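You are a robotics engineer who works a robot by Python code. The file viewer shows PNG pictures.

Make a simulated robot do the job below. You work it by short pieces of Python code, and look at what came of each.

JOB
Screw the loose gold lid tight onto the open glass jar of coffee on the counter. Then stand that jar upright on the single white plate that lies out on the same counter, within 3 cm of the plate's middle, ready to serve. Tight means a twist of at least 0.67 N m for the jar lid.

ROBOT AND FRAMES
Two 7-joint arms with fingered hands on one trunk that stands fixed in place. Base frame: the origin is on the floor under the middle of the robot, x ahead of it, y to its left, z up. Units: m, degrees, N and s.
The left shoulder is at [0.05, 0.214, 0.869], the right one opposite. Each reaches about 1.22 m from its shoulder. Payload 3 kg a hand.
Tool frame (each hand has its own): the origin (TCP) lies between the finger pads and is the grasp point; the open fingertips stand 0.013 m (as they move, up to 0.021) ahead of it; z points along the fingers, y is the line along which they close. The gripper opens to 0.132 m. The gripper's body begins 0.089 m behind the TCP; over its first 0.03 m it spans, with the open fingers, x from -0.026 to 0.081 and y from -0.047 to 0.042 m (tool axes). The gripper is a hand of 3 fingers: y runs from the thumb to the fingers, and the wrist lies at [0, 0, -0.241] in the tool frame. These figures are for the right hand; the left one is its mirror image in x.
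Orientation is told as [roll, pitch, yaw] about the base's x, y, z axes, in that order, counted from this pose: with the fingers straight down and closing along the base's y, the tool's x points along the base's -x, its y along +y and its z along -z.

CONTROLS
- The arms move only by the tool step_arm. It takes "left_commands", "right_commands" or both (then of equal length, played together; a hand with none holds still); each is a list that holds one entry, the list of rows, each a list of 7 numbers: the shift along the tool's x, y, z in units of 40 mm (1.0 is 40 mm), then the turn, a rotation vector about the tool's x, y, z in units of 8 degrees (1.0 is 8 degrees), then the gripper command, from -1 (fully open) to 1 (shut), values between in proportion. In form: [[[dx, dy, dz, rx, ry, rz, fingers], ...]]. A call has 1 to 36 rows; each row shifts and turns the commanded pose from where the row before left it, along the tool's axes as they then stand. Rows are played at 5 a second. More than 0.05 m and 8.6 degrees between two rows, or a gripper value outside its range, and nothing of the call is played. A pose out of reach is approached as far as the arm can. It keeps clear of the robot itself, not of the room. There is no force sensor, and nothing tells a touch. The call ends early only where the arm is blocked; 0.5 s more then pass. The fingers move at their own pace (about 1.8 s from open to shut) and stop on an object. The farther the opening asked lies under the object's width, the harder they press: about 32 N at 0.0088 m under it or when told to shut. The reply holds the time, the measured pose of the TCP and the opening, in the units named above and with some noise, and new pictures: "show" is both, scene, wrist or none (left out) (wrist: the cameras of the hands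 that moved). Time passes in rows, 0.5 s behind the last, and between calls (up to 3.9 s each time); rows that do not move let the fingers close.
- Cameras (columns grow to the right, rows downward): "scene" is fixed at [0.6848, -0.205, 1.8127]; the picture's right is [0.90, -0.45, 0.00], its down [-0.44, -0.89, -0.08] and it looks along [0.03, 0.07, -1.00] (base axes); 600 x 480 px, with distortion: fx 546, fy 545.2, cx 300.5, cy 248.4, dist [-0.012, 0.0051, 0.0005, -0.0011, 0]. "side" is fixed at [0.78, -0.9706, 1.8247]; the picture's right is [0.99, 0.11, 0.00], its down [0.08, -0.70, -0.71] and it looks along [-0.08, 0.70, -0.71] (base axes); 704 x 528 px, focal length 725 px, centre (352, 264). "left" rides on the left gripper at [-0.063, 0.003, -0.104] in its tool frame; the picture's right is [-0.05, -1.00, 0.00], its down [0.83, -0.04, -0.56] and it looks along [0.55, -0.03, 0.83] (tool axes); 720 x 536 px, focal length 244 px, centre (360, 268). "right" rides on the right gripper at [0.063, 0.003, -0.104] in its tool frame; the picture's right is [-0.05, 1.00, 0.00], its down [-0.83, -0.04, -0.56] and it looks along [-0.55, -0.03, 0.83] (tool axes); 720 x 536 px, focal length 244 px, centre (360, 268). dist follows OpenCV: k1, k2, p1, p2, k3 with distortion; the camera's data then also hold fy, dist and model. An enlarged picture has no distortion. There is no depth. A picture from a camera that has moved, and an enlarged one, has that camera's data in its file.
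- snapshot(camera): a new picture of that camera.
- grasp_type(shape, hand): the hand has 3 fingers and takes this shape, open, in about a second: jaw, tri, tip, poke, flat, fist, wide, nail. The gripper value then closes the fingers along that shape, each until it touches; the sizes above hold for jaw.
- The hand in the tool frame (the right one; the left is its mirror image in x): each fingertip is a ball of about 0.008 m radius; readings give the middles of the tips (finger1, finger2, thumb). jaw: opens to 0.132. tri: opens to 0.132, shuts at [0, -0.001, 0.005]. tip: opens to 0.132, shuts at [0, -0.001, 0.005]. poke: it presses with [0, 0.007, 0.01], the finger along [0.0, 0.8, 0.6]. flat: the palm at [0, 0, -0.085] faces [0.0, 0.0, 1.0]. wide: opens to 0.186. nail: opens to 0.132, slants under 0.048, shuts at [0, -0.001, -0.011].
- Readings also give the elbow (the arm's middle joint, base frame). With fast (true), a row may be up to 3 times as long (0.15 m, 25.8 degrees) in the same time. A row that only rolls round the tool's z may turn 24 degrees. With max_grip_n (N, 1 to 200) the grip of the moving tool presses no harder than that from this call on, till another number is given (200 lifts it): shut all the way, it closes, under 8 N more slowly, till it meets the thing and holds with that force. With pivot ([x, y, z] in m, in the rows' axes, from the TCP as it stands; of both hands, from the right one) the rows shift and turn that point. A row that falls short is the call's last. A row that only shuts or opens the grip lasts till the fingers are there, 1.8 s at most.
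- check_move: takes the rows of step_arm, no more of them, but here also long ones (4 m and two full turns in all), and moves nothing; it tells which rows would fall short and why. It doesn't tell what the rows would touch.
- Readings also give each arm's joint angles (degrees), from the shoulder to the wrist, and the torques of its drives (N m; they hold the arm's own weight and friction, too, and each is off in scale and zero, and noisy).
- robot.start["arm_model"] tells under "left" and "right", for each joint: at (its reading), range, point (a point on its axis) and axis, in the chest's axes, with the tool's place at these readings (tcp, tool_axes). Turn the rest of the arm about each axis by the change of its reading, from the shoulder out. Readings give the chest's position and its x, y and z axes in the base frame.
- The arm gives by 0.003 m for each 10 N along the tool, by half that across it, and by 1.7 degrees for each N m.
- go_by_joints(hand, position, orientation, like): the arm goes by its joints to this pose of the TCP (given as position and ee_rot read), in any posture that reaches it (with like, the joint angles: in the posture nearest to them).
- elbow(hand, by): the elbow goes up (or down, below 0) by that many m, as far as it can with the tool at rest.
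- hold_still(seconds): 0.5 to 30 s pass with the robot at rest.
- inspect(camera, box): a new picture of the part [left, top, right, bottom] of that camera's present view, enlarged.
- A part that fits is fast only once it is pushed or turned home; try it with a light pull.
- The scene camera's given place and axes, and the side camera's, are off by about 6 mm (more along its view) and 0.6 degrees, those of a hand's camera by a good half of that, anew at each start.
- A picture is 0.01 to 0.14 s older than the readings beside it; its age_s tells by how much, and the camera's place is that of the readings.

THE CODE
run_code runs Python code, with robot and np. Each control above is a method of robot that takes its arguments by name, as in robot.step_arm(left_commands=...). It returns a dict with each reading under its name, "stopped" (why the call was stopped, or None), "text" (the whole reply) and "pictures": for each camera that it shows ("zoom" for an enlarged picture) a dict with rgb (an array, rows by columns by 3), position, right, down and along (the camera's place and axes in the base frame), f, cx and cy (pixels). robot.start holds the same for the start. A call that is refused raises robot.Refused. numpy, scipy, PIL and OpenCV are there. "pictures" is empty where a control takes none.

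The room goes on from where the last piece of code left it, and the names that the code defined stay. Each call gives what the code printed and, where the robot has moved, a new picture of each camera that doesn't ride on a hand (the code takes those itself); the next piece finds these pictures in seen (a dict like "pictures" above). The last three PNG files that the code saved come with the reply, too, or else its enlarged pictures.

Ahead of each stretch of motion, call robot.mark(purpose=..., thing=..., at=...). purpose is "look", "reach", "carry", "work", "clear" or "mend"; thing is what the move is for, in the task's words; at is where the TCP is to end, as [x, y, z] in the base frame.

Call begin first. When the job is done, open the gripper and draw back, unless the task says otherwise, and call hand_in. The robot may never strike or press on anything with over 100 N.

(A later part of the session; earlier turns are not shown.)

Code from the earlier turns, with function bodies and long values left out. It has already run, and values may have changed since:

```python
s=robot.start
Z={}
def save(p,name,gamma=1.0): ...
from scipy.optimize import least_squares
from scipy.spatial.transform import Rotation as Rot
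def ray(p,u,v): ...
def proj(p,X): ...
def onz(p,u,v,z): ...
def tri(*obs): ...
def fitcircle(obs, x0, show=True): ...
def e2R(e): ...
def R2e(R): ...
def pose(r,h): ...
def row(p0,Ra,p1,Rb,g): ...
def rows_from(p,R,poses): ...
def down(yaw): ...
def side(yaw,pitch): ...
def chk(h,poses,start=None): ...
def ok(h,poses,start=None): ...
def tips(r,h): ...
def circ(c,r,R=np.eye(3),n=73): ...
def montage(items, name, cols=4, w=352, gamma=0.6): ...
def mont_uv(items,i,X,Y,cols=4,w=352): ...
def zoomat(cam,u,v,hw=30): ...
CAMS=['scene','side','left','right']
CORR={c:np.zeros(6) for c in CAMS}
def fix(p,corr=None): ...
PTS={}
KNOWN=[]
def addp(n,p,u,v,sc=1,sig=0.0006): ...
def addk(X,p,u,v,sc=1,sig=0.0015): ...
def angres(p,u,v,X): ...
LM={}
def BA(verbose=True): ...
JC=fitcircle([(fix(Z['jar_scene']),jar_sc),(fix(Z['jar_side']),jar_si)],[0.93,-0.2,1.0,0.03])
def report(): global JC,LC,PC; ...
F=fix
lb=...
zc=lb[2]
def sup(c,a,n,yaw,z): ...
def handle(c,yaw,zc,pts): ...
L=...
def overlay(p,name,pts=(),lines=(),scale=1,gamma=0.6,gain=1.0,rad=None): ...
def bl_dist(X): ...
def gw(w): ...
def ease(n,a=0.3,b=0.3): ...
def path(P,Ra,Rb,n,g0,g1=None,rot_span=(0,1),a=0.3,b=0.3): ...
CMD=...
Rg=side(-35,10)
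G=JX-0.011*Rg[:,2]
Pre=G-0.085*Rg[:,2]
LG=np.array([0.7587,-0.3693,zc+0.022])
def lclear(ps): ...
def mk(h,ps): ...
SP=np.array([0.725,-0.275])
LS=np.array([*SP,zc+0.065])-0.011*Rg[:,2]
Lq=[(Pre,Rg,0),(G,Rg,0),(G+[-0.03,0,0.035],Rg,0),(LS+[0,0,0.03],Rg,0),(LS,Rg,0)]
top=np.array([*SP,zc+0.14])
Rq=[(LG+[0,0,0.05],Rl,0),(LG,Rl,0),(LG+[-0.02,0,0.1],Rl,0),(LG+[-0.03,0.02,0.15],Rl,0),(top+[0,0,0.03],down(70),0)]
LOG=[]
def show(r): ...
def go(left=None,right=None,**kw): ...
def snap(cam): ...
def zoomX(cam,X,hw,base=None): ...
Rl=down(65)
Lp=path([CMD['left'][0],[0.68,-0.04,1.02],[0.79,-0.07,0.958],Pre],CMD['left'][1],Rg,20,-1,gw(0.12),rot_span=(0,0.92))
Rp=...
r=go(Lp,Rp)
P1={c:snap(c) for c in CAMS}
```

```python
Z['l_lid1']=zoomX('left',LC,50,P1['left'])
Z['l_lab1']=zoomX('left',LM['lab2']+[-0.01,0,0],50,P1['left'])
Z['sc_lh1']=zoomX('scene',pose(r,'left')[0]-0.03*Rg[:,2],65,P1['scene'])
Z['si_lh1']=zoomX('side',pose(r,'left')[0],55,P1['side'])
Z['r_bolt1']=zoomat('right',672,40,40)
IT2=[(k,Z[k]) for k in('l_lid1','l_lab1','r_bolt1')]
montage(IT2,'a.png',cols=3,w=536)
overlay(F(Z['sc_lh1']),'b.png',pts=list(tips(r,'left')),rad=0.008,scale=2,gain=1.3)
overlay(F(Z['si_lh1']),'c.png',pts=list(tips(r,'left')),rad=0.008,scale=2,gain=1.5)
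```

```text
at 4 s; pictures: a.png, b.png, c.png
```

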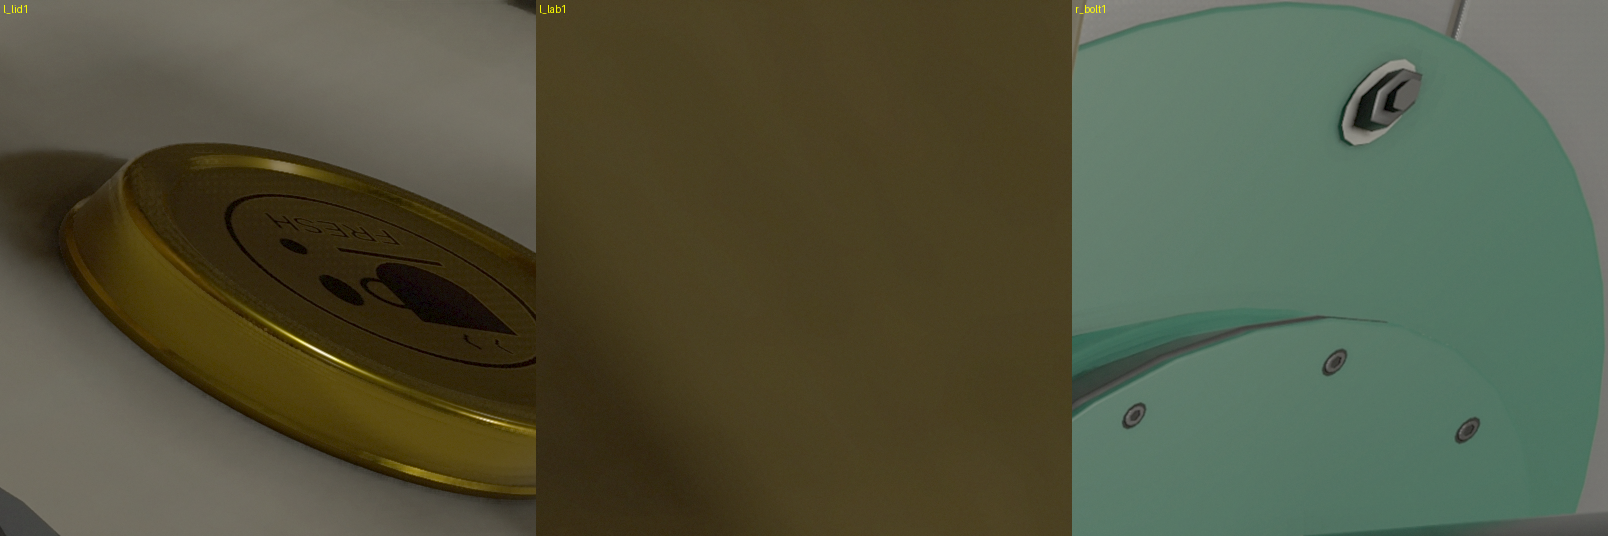

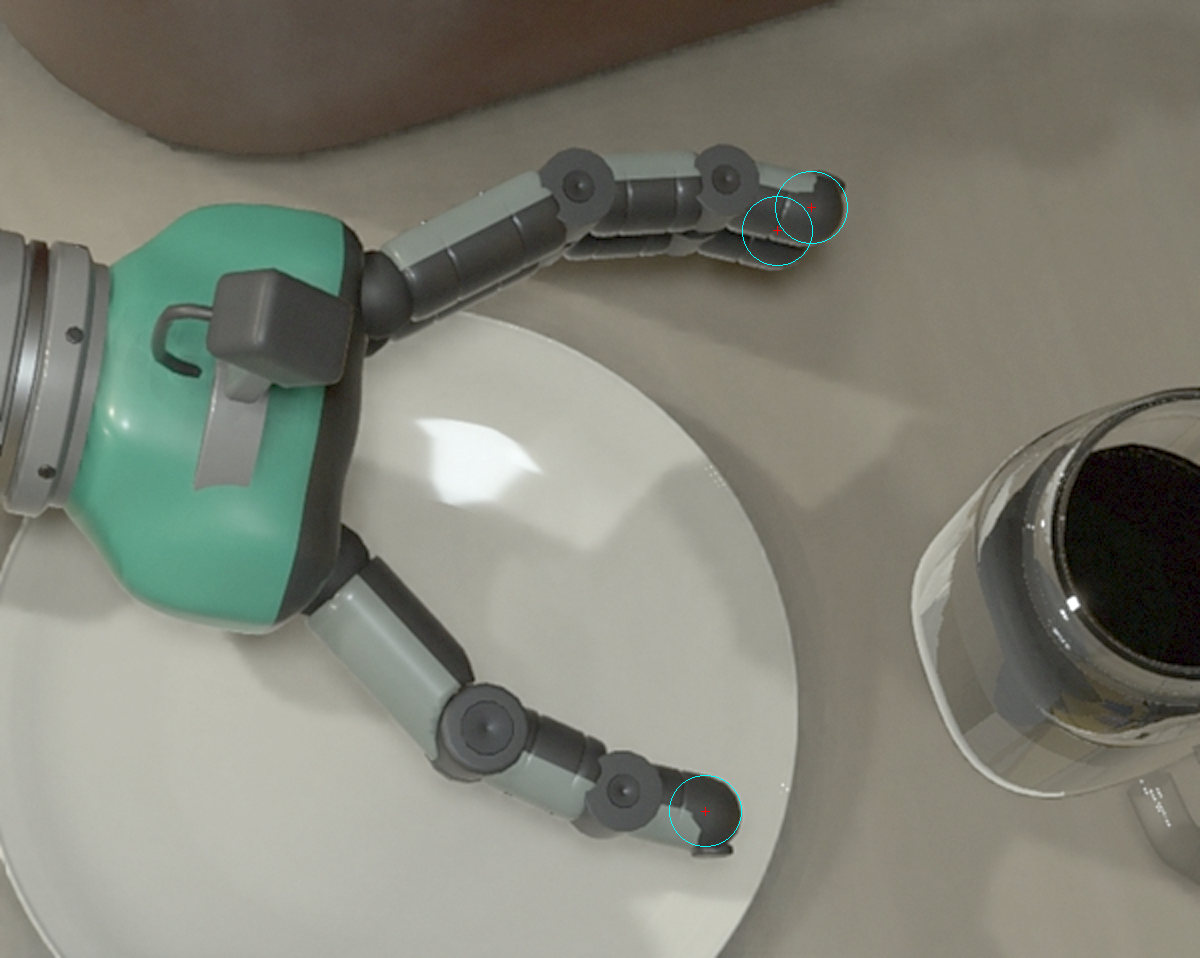

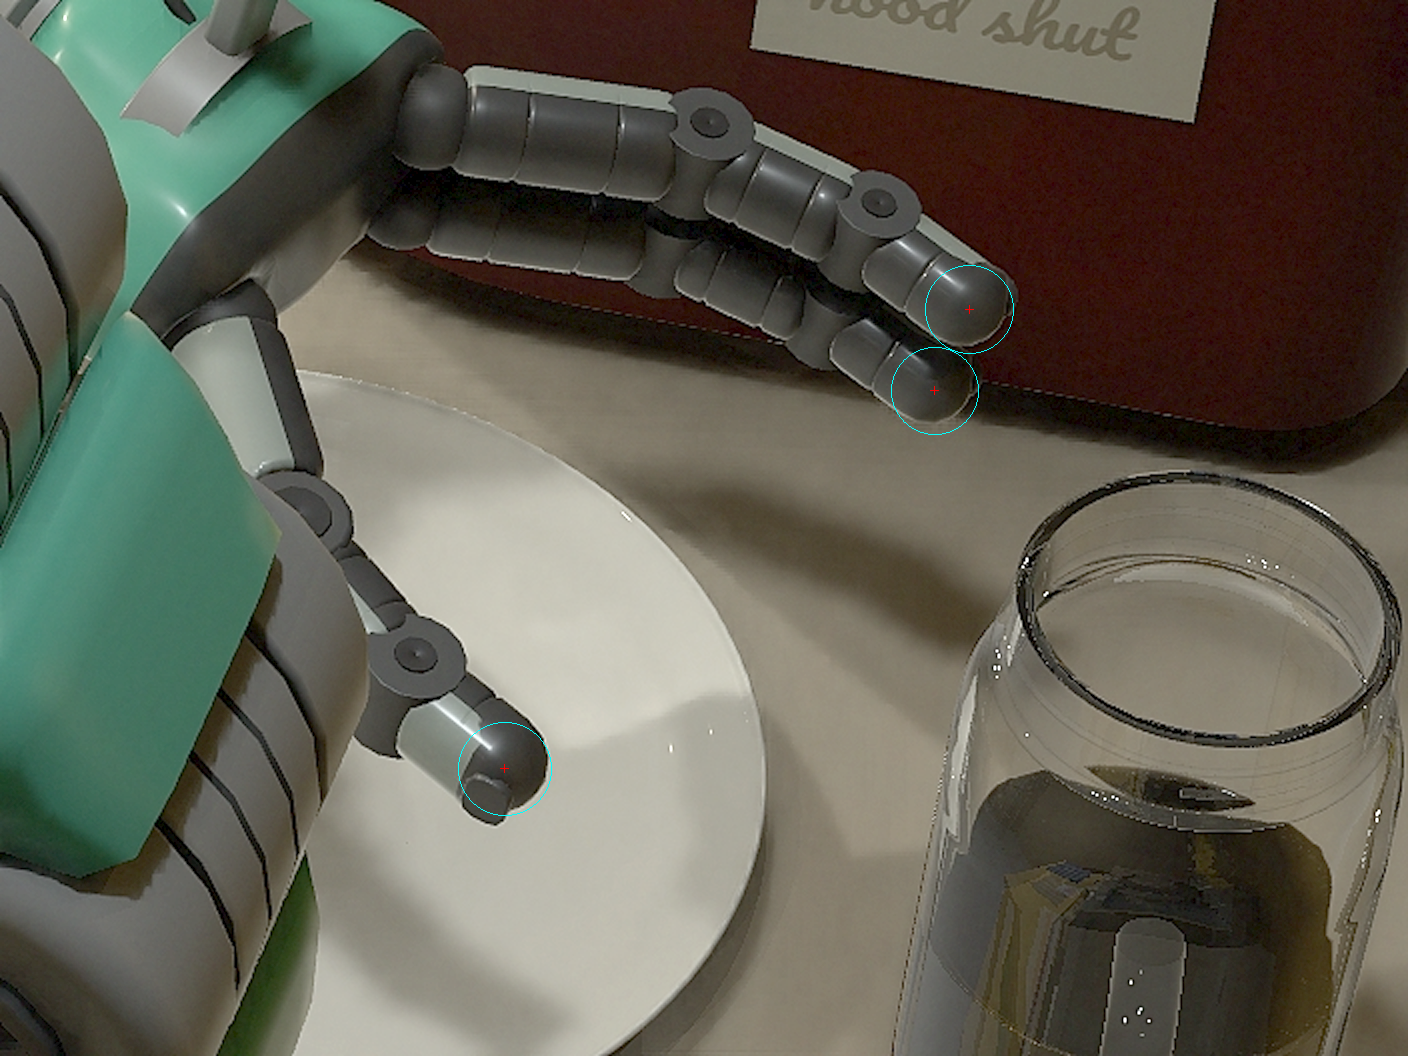

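```python
TL=tips(r,'left');TR=tips(r,'right')
for X,uv in [(TL[0],(812,209)),(TL[2],(706,808))]: addk(X,Z['sc_lh1'],*uv,sc=2,sig=0.0008)
for X,uv in [(TL[0],(966,302)),(TL[1],(931,380)),(TL[2],(504,762))]: addk(X,Z['si_lh1'],*uv,sc=2,sig=0.0008)
for X,uv in [(TR[0],(388,384)),(TR[2],(997,626))]: addk(X,Z['s_lid1'],*uv,sc=2,sig=0.001)
for n,a,b in [('dot',(626,620),(294,246)),('bean',(751,647),(341,290)),('cupA',(900,413),(518,336)),('cupB',(843,571),(423,321))]:
    addp(n,Z['r_lid1'],*a,sc=2);addp(n,*mont_uv(IT2,0,*b,cols=3,w=536))
addp('lab3',P1['left'],95,454,sc=2,sig=0.002)
TAN=[];CIRC={}
def addt(X,p,u,v,sc=1): TAN.append((np.array(X),p,(u+.5)/sc-.5,(v+.5)/sc-.5))
for X,uv in [(TL[0],(68,715)),(TL[0],(30,652)),(TL[1],(122,930)),(TL[1],(25,851)),(TL[2],(1301,890)),(TL[2],(1400,802))]: addt(X,Z['l_jar1'],*uv,sc=2)
for X,uv in [(TR[2],(525,505)),(TR[2],(490,472)),(TR[0],(905,440)),(TR[0],(942,404)),(TR[1],(892,520)),(TR[1],(925,491))]: addt(X,P1['right'],*uv,sc=2)
def addc(n,p,pts,sc=1): CIRC.setdefault(n,[]).extend([(p,(u+.5)/sc-.5,(v+.5)/sc-.5) for u,v in pts])
# rim centre line of the jar
addc('jar',Z['jar_scene'],[(477,370),(848,385),(655,187),(665,549),(552,222),(800,252),(525,497),(800,490)],sc=2)
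addc('jar',Z['jar_side'],[(564,240),(956,290),(735,128),(790,403),(610,165),(880,172),(640,360),(900,375)],sc=2)
addc('jar',Z['l_jar1'],[(484,113),(969,142),(551,84),(905,106),(553,145),(897,165),(720,79),(730,167)],sc=2)
CX={'jar':np.array([0.9447,-0.147,0.984,0.030])}
def circres(p,u,v,c):
    o,d=ray(p,u,v);t=np.linspace(0,2*np.pi,361);C=circ(c[:3],c[3],n=361)-o
    e=C-np.outer(C@d,d);i=np.argmin(np.linalg.norm(e,axis=1));tan=np.array([-np.sin(t[i]),np.cos(t[i]),0]);n=np.cross(tan,d);n/=np.linalg.norm(n)
    return e[i]@n
def BA(verbose=True):
    names=[n for n in PTS if len(PTS[n])>1];cn=list(CIRC)
    x0=np.concatenate([CORR[c] for c in CAMS]+[LM[n] if n in LM else tri(*[(fix(p),u,v) for p,u,v,_ in PTS[n]])[0] for n in names]+[CX[n] for n in cn]);o2=24+3*len(names)
    def res(x,det=False):
        corr={c:x[6*i:6*i+6] for i,c in enumerate(CAMS)};out=[];cache={};info=[]
        def F(p):
            if id(p) not in cache: cache[id(p)]=fix(p,corr)
            return cache[id(p)]
        for c in CAMS:
            k=1 if c in('scene','side') else 0.55
            out+=list(corr[c][:3]/(np.array([.004,.004,.008])*k))+list(corr[c][3:]/(np.radians(0.45)*k))
        for j,n in enumerate(names):
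            X=x[24+3*j:27+3*j]
            for p,u,v,sig in PTS[n]:
                e,dist=angres(F(p),u,v,X)
                if p['cam'] in('left','right'): sig=np.sqrt(sig**2+0.001**2+(0.0004/dist)**2)
                out+=list(e/sig);info.append((n,p['cam'],np.round(e*dist*1000,1)))
            if n in('A','B','C'): out.append(X[2]/0.002)
        for X,p,u,v,sig in KNOWN:
            e,dist=angres(F(p),u,v,X);out+=list(e*dist/sig);info.append(('known',p['cam'],np.round(e*dist*1000,1)))
        for X,p,u,v in TAN:
            e,dist=angres(F(p),u,v,X);e=np.linalg.norm(e)*dist-0.0078;out.append(e/0.0012);info.append(('tan',p['cam'],np.round([e*1000],1)))
        for j,n in enumerate(cn):
            for p,u,v in CIRC[n]:
                e=circres(F(p),u,v,x[o2+4*j:o2+4*j+4]);out.append(e/0.0008);info.append((n,p['cam'],np.round([e*1000],1)))
        return info if det else np.array(out)
    r=least_squares(res,x0,x_scale=0.001,loss='soft_l1',f_scale=2,max_nfev=25)
    for i,c in enumerate(CAMS): CORR[c]=r.x[6*i:6*i+6]
    for j,n in enumerate(names): LM[n]=r.x[24+3*j:27+3*j]
    for j,n in enumerate(cn): CX[n]=r.x[o2+4*j:o2+4*j+4]
    sd=np.sqrt(np.diag(np.linalg.inv(r.jac.T@r.jac)))
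    for i,c in enumerate(CAMS): print(c,np.round(CORR[c][:3]*1000,1),np.round(np.degrees(CORR[c][3:]),2),'sd',np.round(sd[6*i:6*i+3]*1000,1))
    for j,n in enumerate(names):
        if n in('dot','bean','cupA','cupB'): print(n,LM[n],np.round(sd[24+3*j:27+3*j]*1000,1))
    print(CX);print([ (a,b,list(map(float,c))) for a,b,c in res(r.x,True) if np.abs(c).max()>1.0])
BA();report()
lb=fitcircle([(F(Z['lid_side']),[(330,430),(260,417),(200,382),(400,420),(460,380),(166,335)]),(F(Z['r_lid']),[(360,141),(300,151),(250,185),(420,151),(470,180),(230,222),(499,222)]),(F(Z['lid_scene']),[(200,96),(160,132),(250,79),(135,185)]),(F(Z['r_lid1']),[(355,2),(210,60),(520,80)])],[0.758,-0.369,0.854,0.034])
print('lid ring centre',onz(F(Z['r_lid1']),716/2,502/2,LM['dot'][2]))
```

```text
scene [  1.1  -0.2 -14.3] [ 0.48 -0.41 -0.41] sd [1.6 1.6 1.2]
side [ 2.6 -5.1  0.1] [-0.42 -0.15  0.25] sd [1.9 2.2 1.5]
left [1.8 1.  8. ] [-0.15  0.18 -0.01] sd [0.7 0.6 0.6]
right [1.4 3.5 1.7] [-0.14  0.26  0.35] sd [0.5 0.5 1.3]
dot [ 0.77   -0.3657  0.8653] [0.4 0.5 0.9]
bean [ 0.7621 -0.3586  0.8651] [0.4 0.5 0.9]
cupA [ 0.7425 -0.3707  0.8654] [0.4 0.5 0.9]
cupB [ 0.7523 -0.3611  0.8652] [0.4 0.5 0.9]
{'jar': array([ 0.9456, -0.1467,  0.9826,  0.0304])}
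[('bolt2', 'left', [0.2, -1.5]), ('bolt2', 'scene', [-1.9, -0.5]), ('known', 'side', [-0.8, 1.1]), ('known', 'side', [-0.9, 2.1]), ('known', 'scene', [1.5, 2.2])]
jar
[ 0.9458 -0.1466  0.982   0.0315] 0.0008411997190749254
plate
[ 0.7849 -0.0912  0.871   0.0992] 0.0005782023174111806
lid (array([ 0.7593, -0.3696,  0.8647]), [0.0002, 0.0001, 0.0001])
[ 0.7597 -0.3697  0.8515  0.036 ] 0.0007969132090858005
lid ring centre [ 0.7586 -0.371   0.8653]
at 4 s; pictures: none, as the robot has not moved
```

```python
zc=0.8515
JX=np.array([0.9457,-0.1466,zc+0.066]);G=JX-0.003*Rg[:,2]
LG=np.array([0.7595,-0.3697,zc+0.014])
Lp=path([CMD['left'][0],G],Rg,Rg,8,gw(0.12),gw(0.114),a=0.3,b=0.5)
Rp=path([CMD['right'][0],LG],Rl,Rl,8,gw(0.094),gw(0.088),a=0.3,b=0.5)
r=go(Lp,Rp)
P2={c:snap(c) for c in CAMS}
JC=CX['jar'].copy()
def jarlines(c,yaw,z0): return [circ([c[0],c[1],z0+0.131],0.0304),sup(c,0.0378,2.9,yaw,z0+0.006),sup(c,0.0378,2.9,yaw,z0+0.066),handle(c,yaw,z0,[(0.038,0.096),(0.055,0.096),(0.063,0.085),(0.063,0.048),(0.055,0.034),(0.038,0.03)])]
overlay(F(zoomX('scene',JX,60,P2['scene'])),'a.png',lines=jarlines(JC,-7.5,zc),pts=list(tips(r,'left')),rad=0.008,scale=2,gain=1.5)
overlay(F(P2['right']),'b.png',lines=[circ(lb[:3],lb[3])],pts=list(tips(r,'right')),rad=0.008,scale=2)
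overlay(F(zoomX('side',LC,45,P2['side'])),'c.png',pts=list(tips(r,'right')),rad=0.008,scale=2,gain=1.5)
```

```text
left 8 max step 16.58255656252553 7.59645583708613e-15
right 8 max step 8.863926593936794 4.718956520921137e-15
t 6.5 stopped None
left [ 0.9428 -0.1456  0.9175] [0.9, -79.9, -35.8] err mm [-0.5 -0.7 -0.5] deg [ 0.2 -0.   0.1] w 0.1134
   tips [[-0.0122, 0.064, 0.0065], [0.012, 0.0654, 0.0054], [-0.0002, -0.0661, 0.0038]]
   q [-33.4, 22.0, 15.2, 16.2, -48.4, -12.1, 113.3] tau [-0.26, -22.71, -2.2, -4.2, 0.63, -0.85, -0.18]
right [ 0.7588 -0.369   0.8642] [0.0, 0.0, 65.1] err mm [-0.7  0.7 -1.3] deg [0.  0.  0.1] w 0.0888
   tips [[0.0116, 0.0518, 0.0048], [-0.0116, 0.0518, 0.0052], [0.0003, -0.0539, 0.0047]]
   q [-3.2, 20.0, 10.9, 8.8, -10.8, 27.6, -169.7] tau [-0.21, -23.14, -1.53, -3.51, 0.03, 0.01, -0.11]
at 6 s; pictures: scene, side, a.png, b.png, c.png
```

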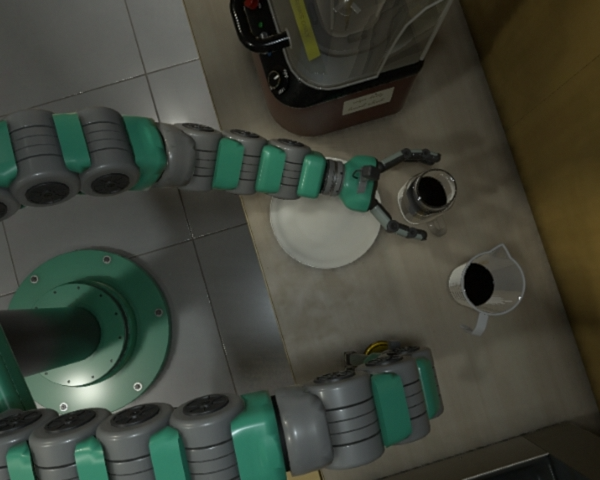

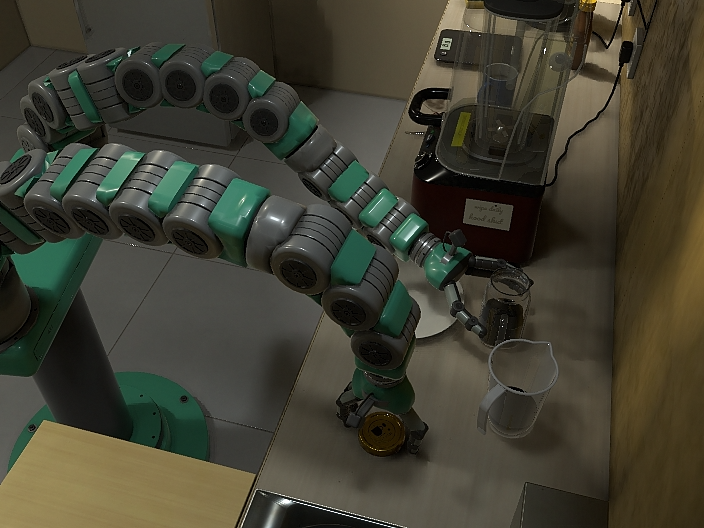

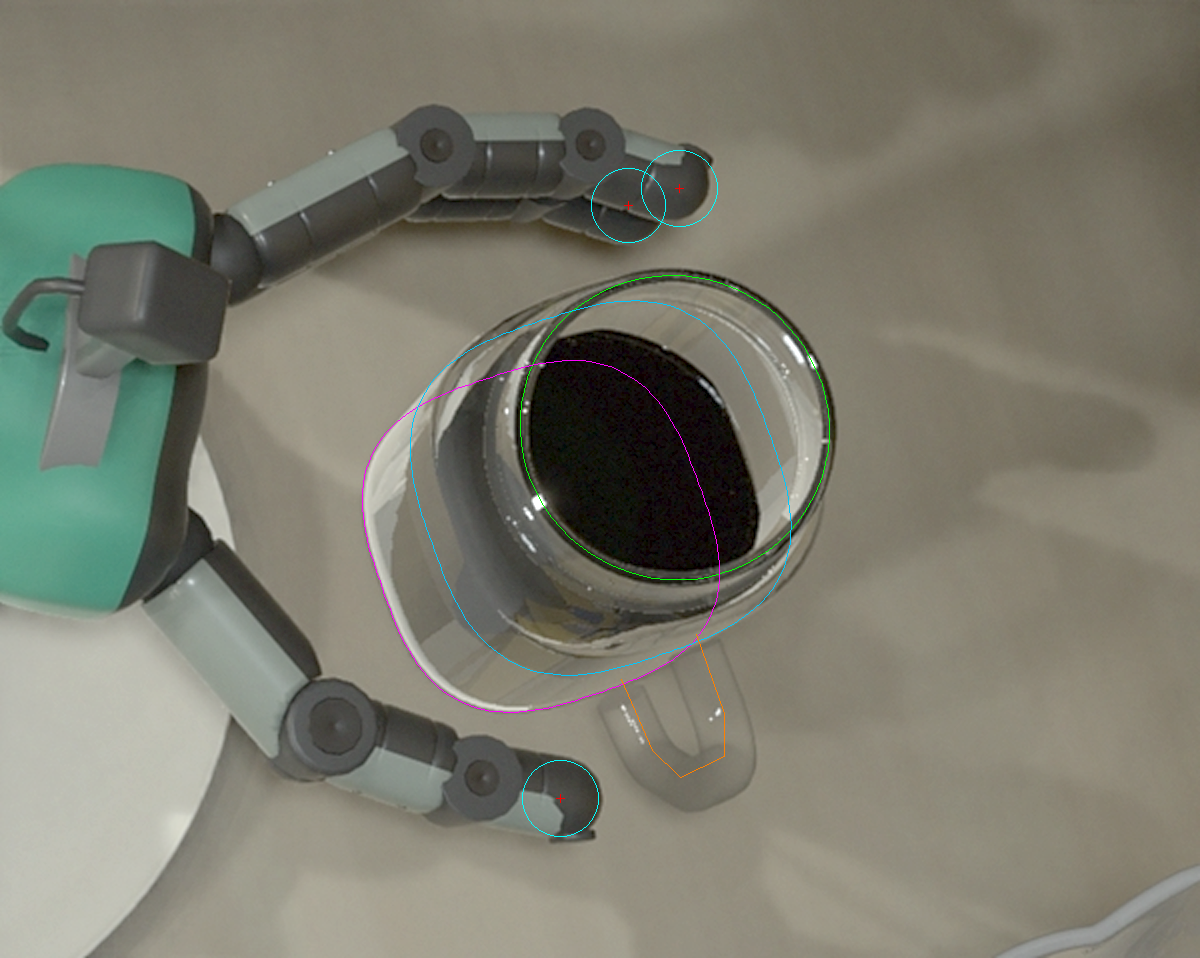

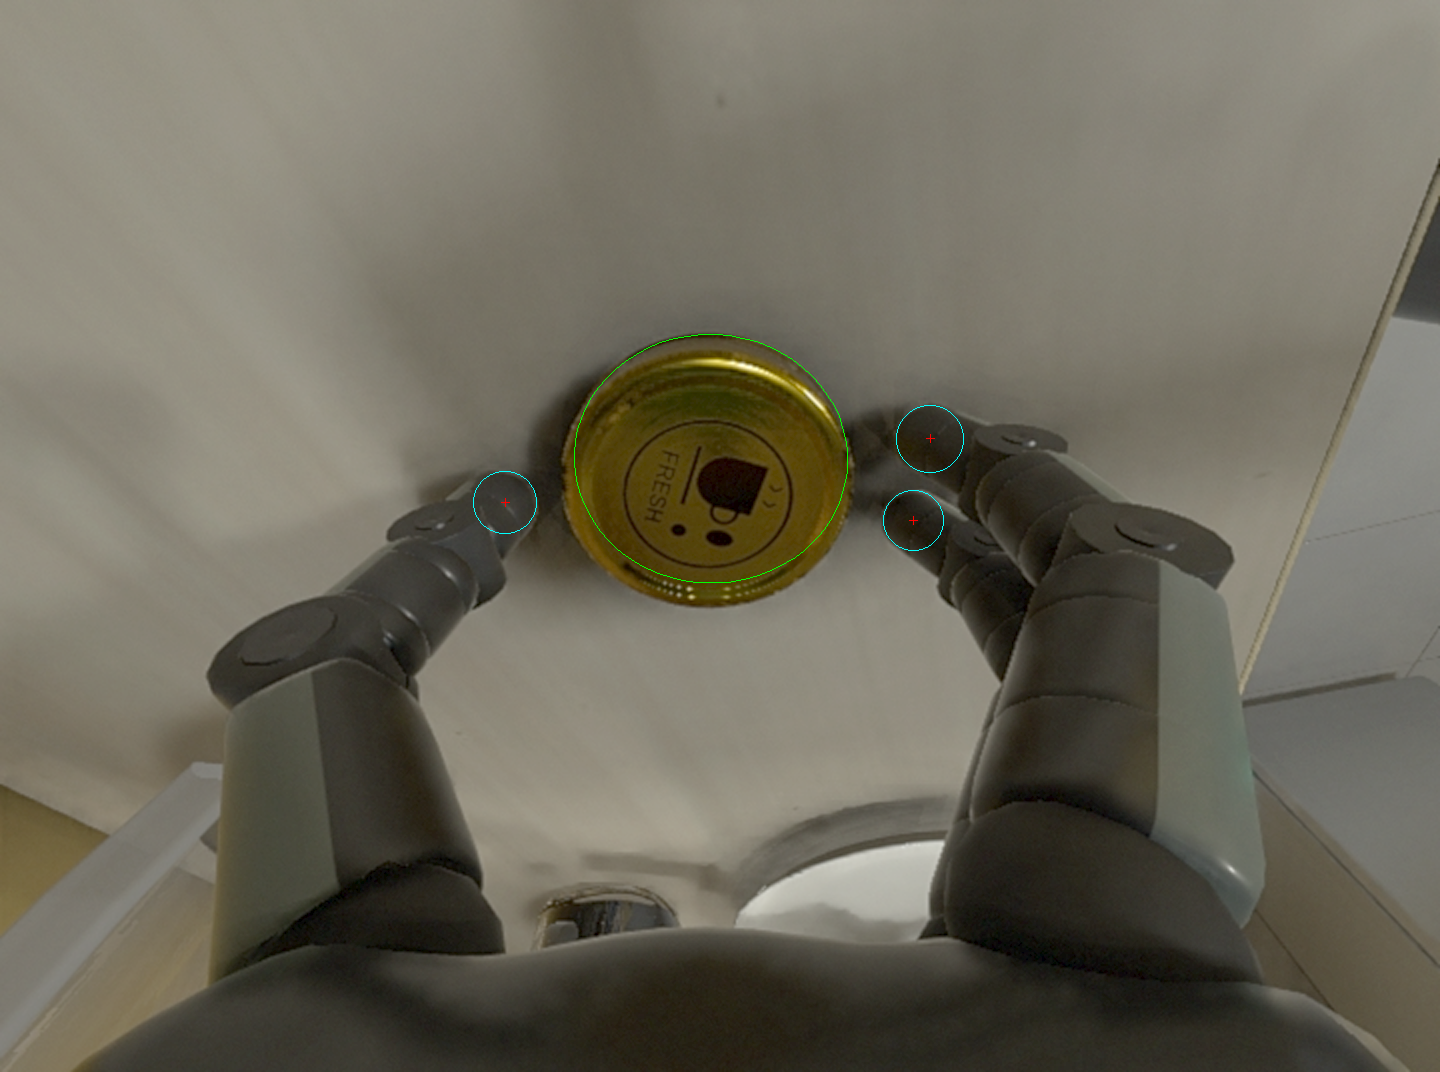

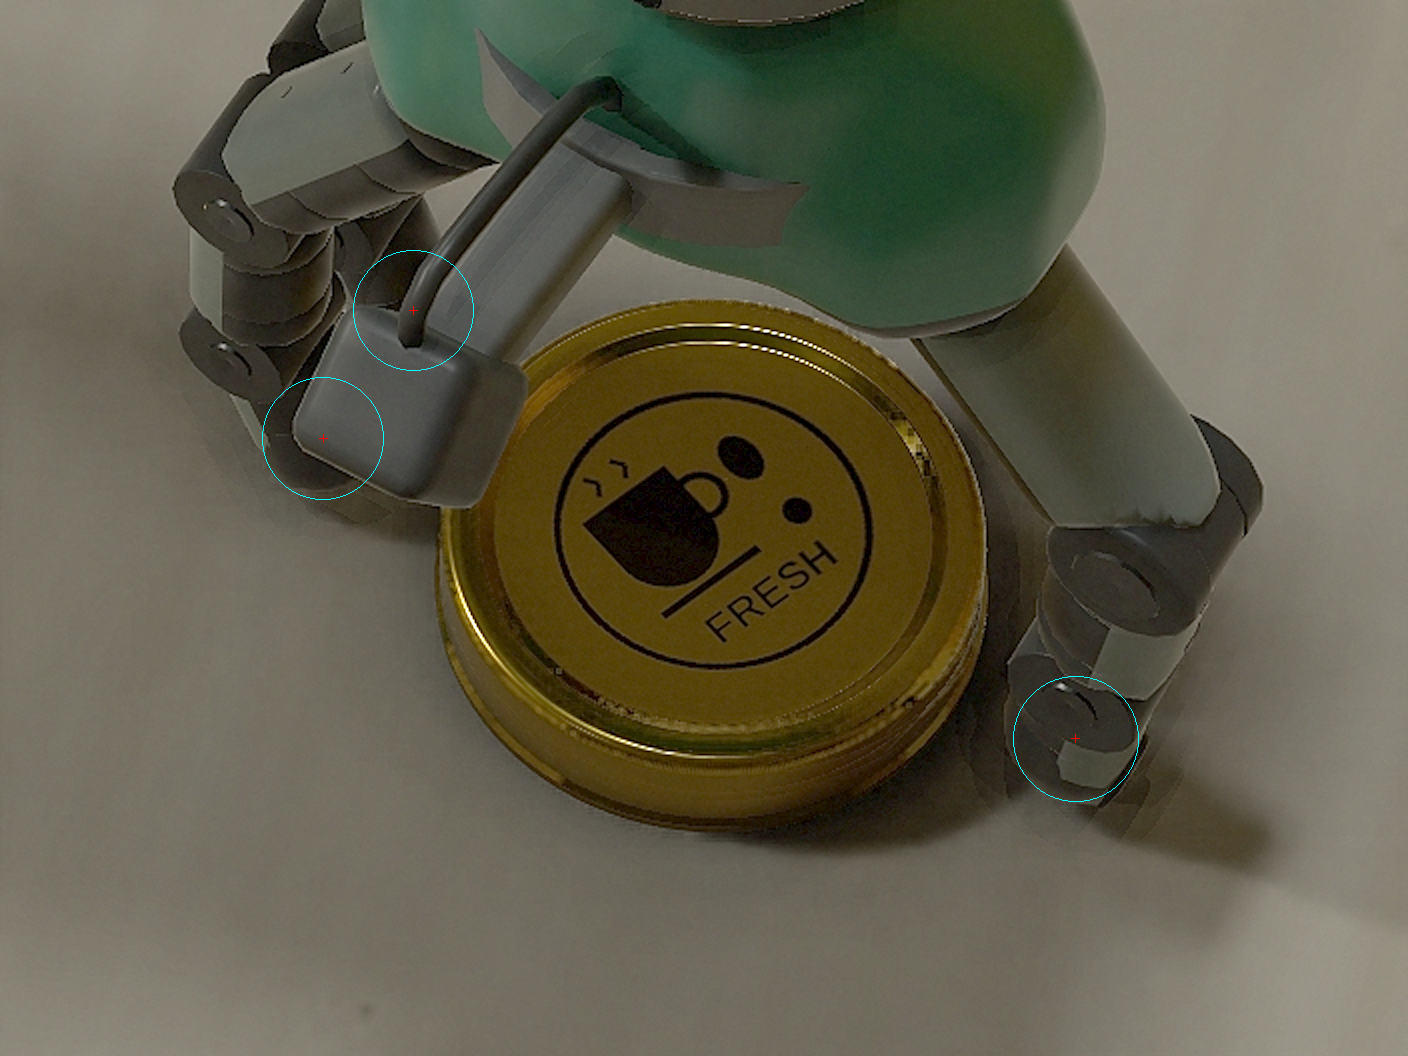

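```python
r=go([(*CMD['left'],1.0)],[(*CMD['right'],1.0)])
P3={c:snap(c) for c in CAMS}
overlay(F(zoomX('scene',JX,60,P3['scene'])),'a.png',lines=jarlines(JC,-7.5,zc),pts=list(tips(r,'left')),rad=0.008,scale=2,gain=1.5)
overlay(F(P3['right']),'b.png',lines=[circ(lb[:3],lb[3])],pts=list(tips(r,'right')),rad=0.008,scale=2)
overlay(F(P3['left']),'c.png',lines=jarlines(JC,-7.5,zc),pts=list(tips(r,'left')),rad=0.008,scale=2)
```

```text
left 1 max step 0.0 0.0
right 1 max step 0.0 0.0
t 9.6 stopped None
left [ 0.9427 -0.146   0.9174] [1.0, -79.9, -35.9] err mm [-0.6 -1.1 -0.6] deg [ 0.2 -0.   0.1] w 0.0714
   tips [[-0.0117, 0.0449, 0.0054], [0.0112, 0.0452, 0.005], [-0.0004, -0.0441, 0.0032]]
   q [-33.5, 22.0, 15.3, 16.2, -48.3, -12.1, 113.2] tau [0.81, -22.25, -0.99, -4.52, 0.76, -0.45, -0.14]
right [ 0.7588 -0.3691  0.8641] [0.0, 0.0, 65.1] err mm [-0.7  0.6 -1.4] deg [0.  0.  0.1] w 0.0626
   tips [[0.0121, 0.0371, 0.0045], [-0.0117, 0.0369, 0.0048], [0.0, -0.0432, 0.0036]]
   q [-3.2, 20.0, 10.9, 8.8, -10.8, 27.6, -169.7] tau [-0.2, -23.05, -1.51, -3.2, 0.01, 0.02, -0.08]
at 10 s; pictures: scene, side, a.png, b.png, c.png
```

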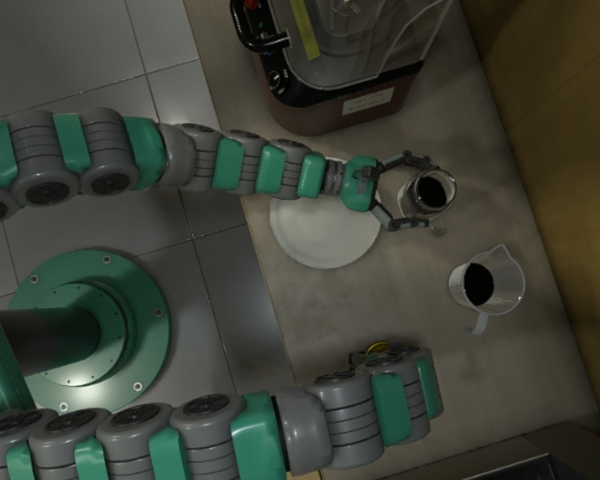

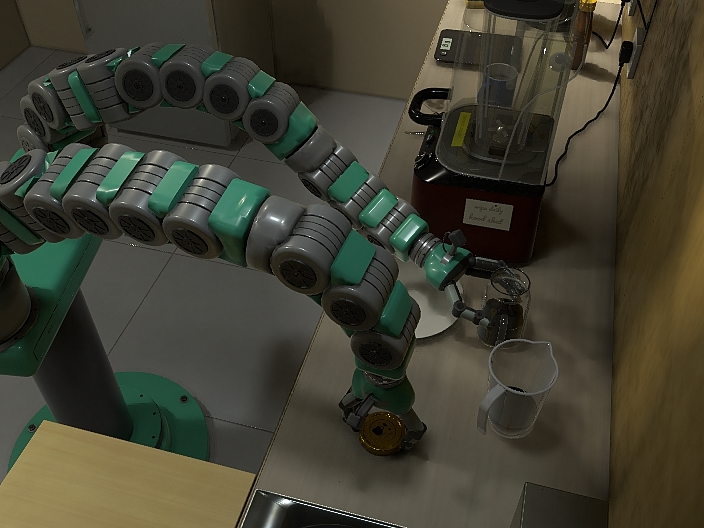

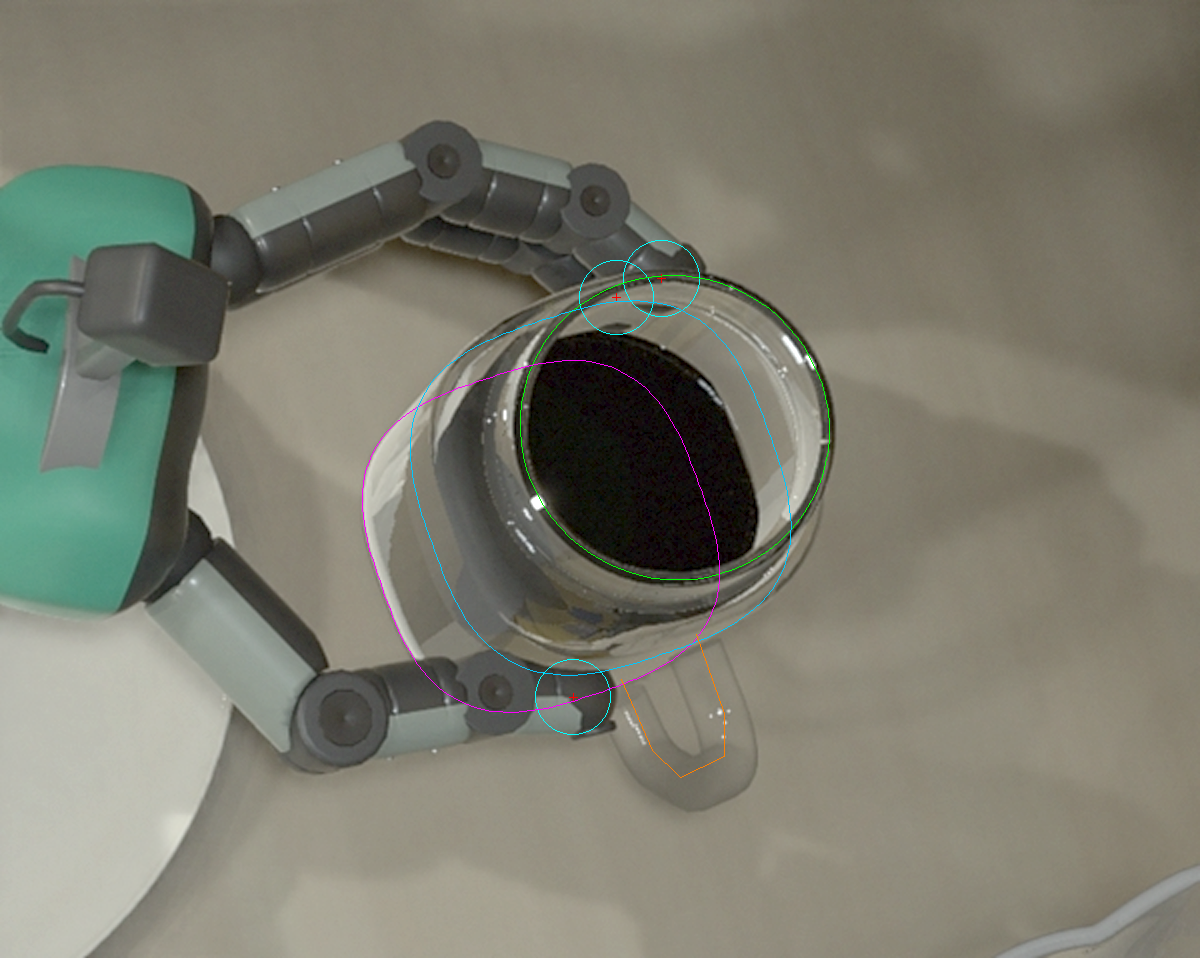

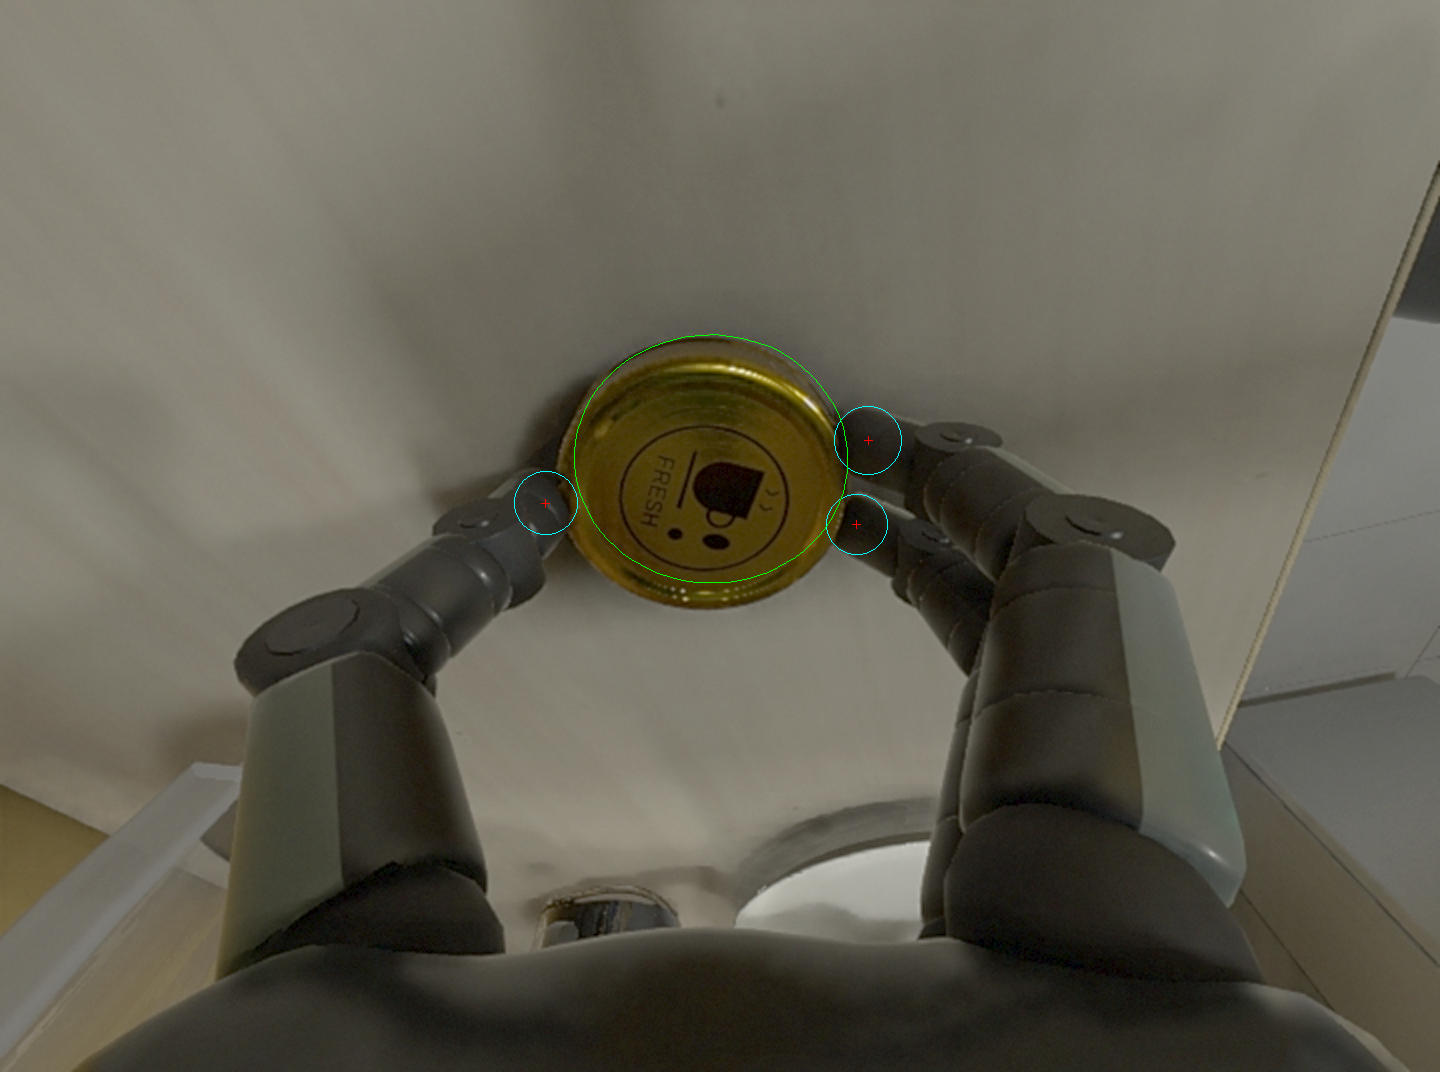

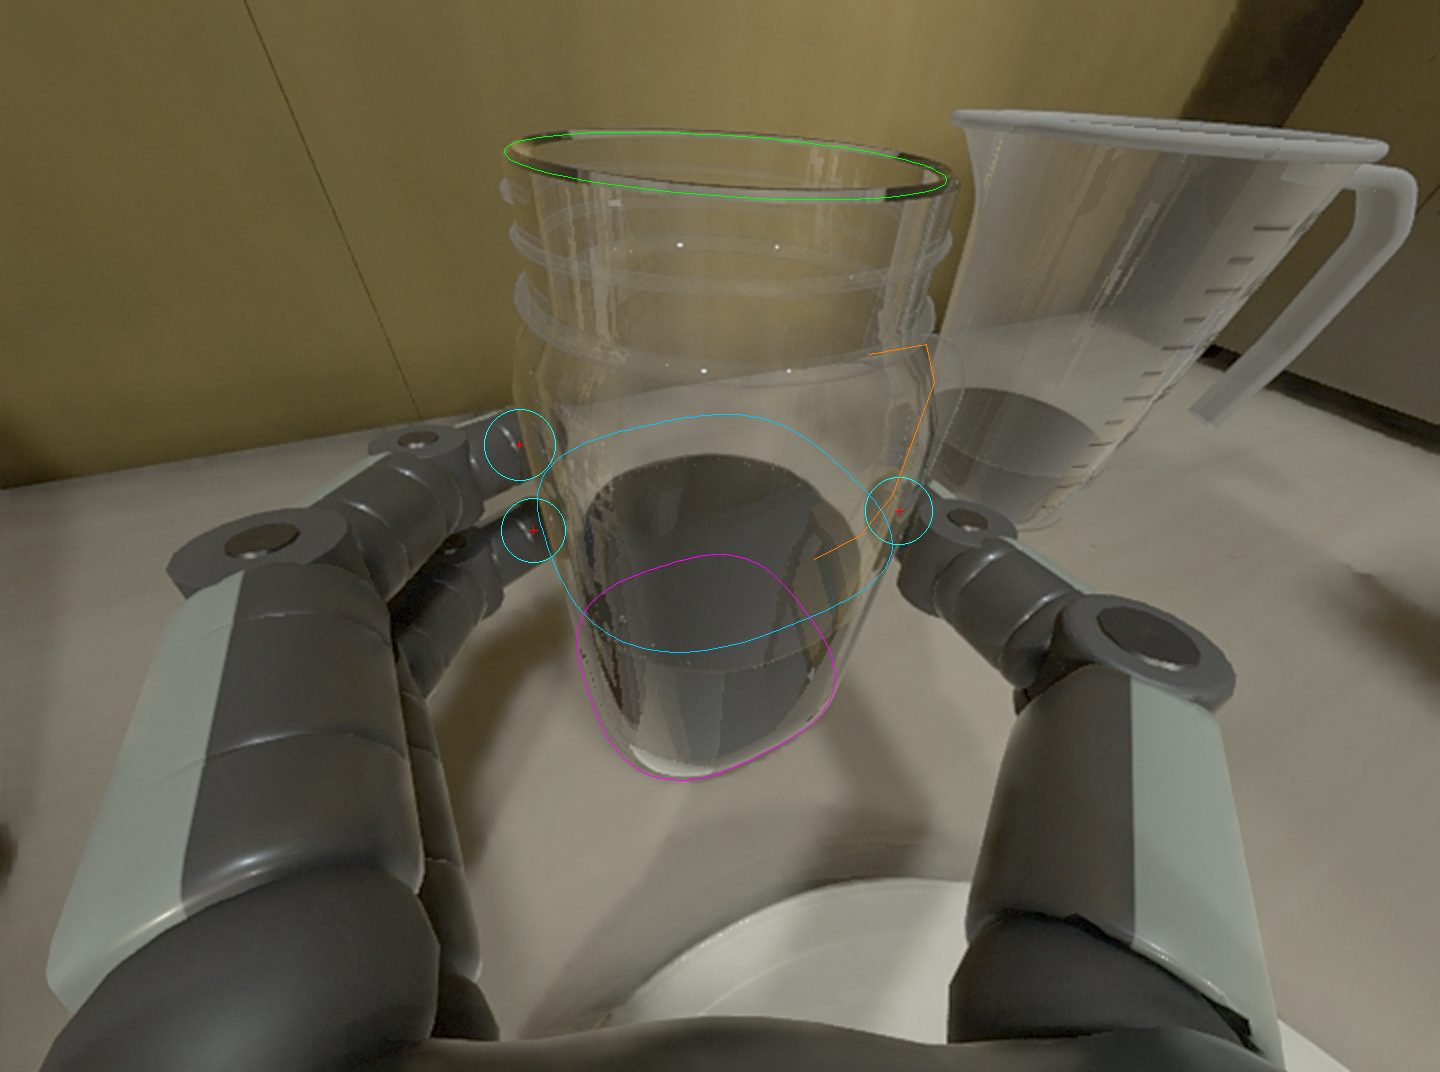

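```python
Z['r_lid3']=zoomX('right',LC,85,P3['right'])
SP=np.array([0.725,-0.275])
LS=G+np.array([SP[0]-JX[0],SP[1]-JX[1],-0.0005])
Rs=down(70)
Lp=path([G,G+[-0.004,0,0.02],G+[-0.035,-0.012,0.037],G+[-0.12,-0.062,0.042],LS+[0.03,0.02,0.034],LS+[0.003,0.002,0.014],LS],Rg,Rg,22,1.0,a=0.3,b=0.4)
Lp+= [Lp[-1]]*2
HOV=np.array([SP[0],SP[1],zc+0.131+0.014+0.022])
Rp=path([LG,LG+[-0.002,0,0.04],LG+[-0.016,-0.004,0.14],[0.738,-0.366,1.038]],Rl,down(66),12,1.0,a=0.3,b=0.3)
Rp=Rp[:10]+path([Rp[9][0],[0.736,-0.355,1.042],[0.729,-0.305,1.04],HOV],Rp[9][1],Rs,14,1.0,a=0.0,b=0.5)
for (a,_,_),(b,_,_) in zip(Lp,Rp): print(a,b,round(np.linalg.norm((a-b)[:2]),3),'lid over rim',round(b[2]-0.014-(a[2]+0.0645),3))
c=robot.check_move(left_commands=mk('left',Lp),right_commands=mk('right',Rp));print(c['text'])
```

```text
[ 0.9432 -0.1449  0.9205] [ 0.7594 -0.3697  0.8695] 0.29 lid over rim -0.129
[ 0.9424 -0.1449  0.9275] [ 0.759  -0.3697  0.8808] 0.29 lid over rim -0.125
[ 0.9399 -0.1449  0.9366] [ 0.7581 -0.3697  0.8972] 0.289 lid over rim -0.118
[ 0.9329 -0.1466  0.945 ] [ 0.7567 -0.3698  0.9156] 0.284 lid over rim -0.108
[ 0.9181 -0.1526  0.9526] [ 0.7546 -0.3705  0.9342] 0.272 lid over rim -0.097
[ 0.9025 -0.1596  0.9557] [ 0.752  -0.3715  0.9527] 0.26 lid over rim -0.081
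[ 0.8871 -0.1676  0.9572] [ 0.7491 -0.3726  0.9712] 0.247 lid over rim -0.065
[ 0.8716 -0.1766  0.9584] [ 0.7461 -0.3734  0.9895] 0.233 lid over rim -0.047
[ 0.8561 -0.1862  0.9593] [ 0.7432 -0.3736  1.0076] 0.219 lid over rim -0.03
[ 0.8405 -0.196   0.9598] [ 0.7405 -0.3706  1.0234] 0.201 lid over rim -0.015
[ 0.8252 -0.2057  0.96  ] [ 0.7386 -0.3651  1.0335] 0.181 lid over rim -0.005
[ 0.81   -0.2153  0.9597] [ 0.7368 -0.3587  1.0408] 0.161 lid over rim 0.003
[ 0.7946 -0.2253  0.9586] [ 0.7353 -0.3512  1.042 ] 0.139 lid over rim 0.005
[ 0.7795 -0.2354  0.9567] [ 0.7338 -0.3421  1.0418] 0.116 lid over rim 0.007
[ 0.7652 -0.2449  0.9543] [ 0.7324 -0.3318  1.0415] 0.093 lid over rim 0.009
[ 0.7524 -0.2534  0.9515] [ 0.7311 -0.3213  1.0411] 0.071 lid over rim 0.011
[ 0.7401 -0.2616  0.9461] [ 0.7298 -0.3112  1.0405] 0.051 lid over rim 0.016
[ 0.7304 -0.2681  0.9385] [ 0.7286 -0.3022  1.0396] 0.034 lid over rim 0.023
[ 0.7255 -0.2714  0.9312] [ 0.7276 -0.2944  1.0362] 0.023 lid over rim 0.026
[ 0.7235 -0.2727  0.9243] [ 0.7267 -0.2876  1.0312] 0.015 lid over rim 0.028
[ 0.7227 -0.2732  0.9193] [ 0.7259 -0.2822  1.0261] 0.01 lid over rim 0.028
[ 0.7226 -0.2733  0.9175] [ 0.7254 -0.2782  1.022 ] 0.006 lid over rim 0.026
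[ 0.7226 -0.2733  0.9175] [ 0.7251 -0.2758  1.0194] 0.004 lid over rim 0.023
[ 0.7226 -0.2733  0.9175] [ 0.725  -0.275   1.0185] 0.003 lid over rim 0.022
left 24 max step 18.37043847842881 0.0
right 24 max step 18.755979724179856 0.3567680217098699
every row is in reach
left fingertips at the last pose, as now bent (base frame): [[0.754, -0.24, 0.929], [0.751, -0.238, 0.905], [0.701, -0.312, 0.917]]
right fingertips at the last pose, as now bent (base frame): [[0.686, -0.274, 1.014], [0.694, -0.251, 1.014], [0.765, -0.29, 1.015]]
at 10 s; pictures: scene, side, 133_zoom.png
```

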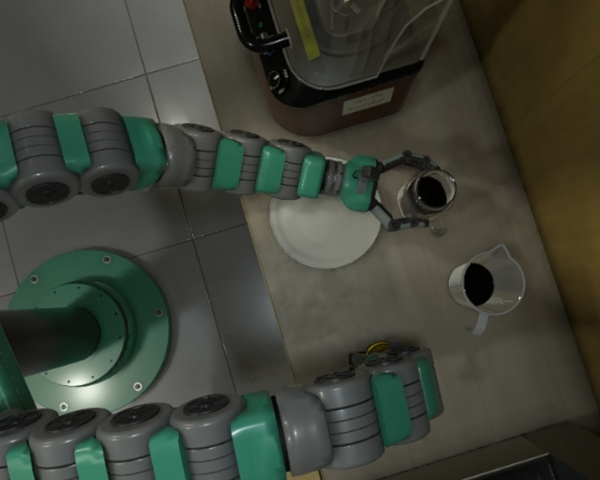

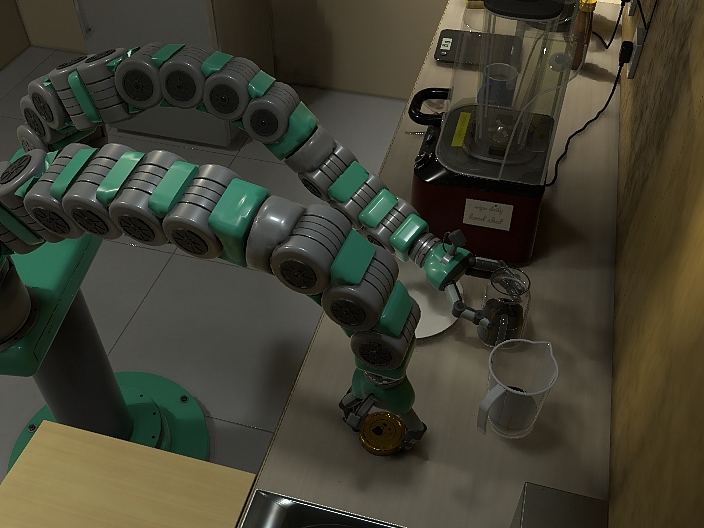

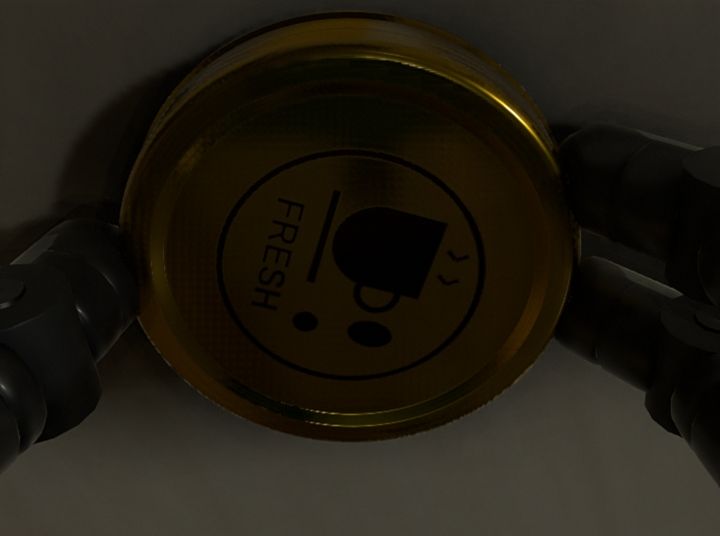

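```python
Lp=path([G,G+[-0.004,0,0.02],G+[-0.035,-0.012,0.037],G+[-0.12,-0.062,0.04],LS+[0.03,0.02,0.026],LS+[0.003,0.002,0.010],LS],Rg,Rg,21,1.0,a=0.3,b=0.4)
Lp+= [Lp[-1]]*5
Rp=path([LG,LG+[-0.002,0,0.04],LG+[-0.014,0,0.125],[0.738,-0.352,1.024],[0.729,-0.305,1.028],HOV],Rl,Rs,26,1.0,a=0.3,b=0.35)
bad=False
for (a,_,_),(b,_,_) in zip(Lp,Rp):
    d=np.linalg.norm((a+0.003*Rg[:,2]-b)[:2]);h=b[2]-0.014-(a[2]+0.0645)
    print(round(d,3),round(h,3),end=' | ')
    if d<0.125 and h<0.012: bad=True
print(bad)
```

```text
0.291 -0.132 | 0.29 -0.136 | 0.288 -0.14 | 0.281 -0.141 | 0.267 -0.138 | 0.252 -0.129 | 0.237 -0.118 | 0.221 -0.107 | 0.205 -0.095 | 0.189 -0.082 | 0.174 -0.07 | 0.16 -0.057 | 0.146 -0.043 | 0.131 -0.026 | 0.113 -0.009 | 0.096 0.003 | 0.078 0.011 | 0.061 0.018 | 0.046 0.025 | 0.034 0.03 | 0.024 0.031 | 0.015 0.029 | 0.009 0.027 | 0.004 0.024 | 0.001 0.023 | 0.0 0.022 | True
at 10 s; pictures: none, as the robot has not moved
```

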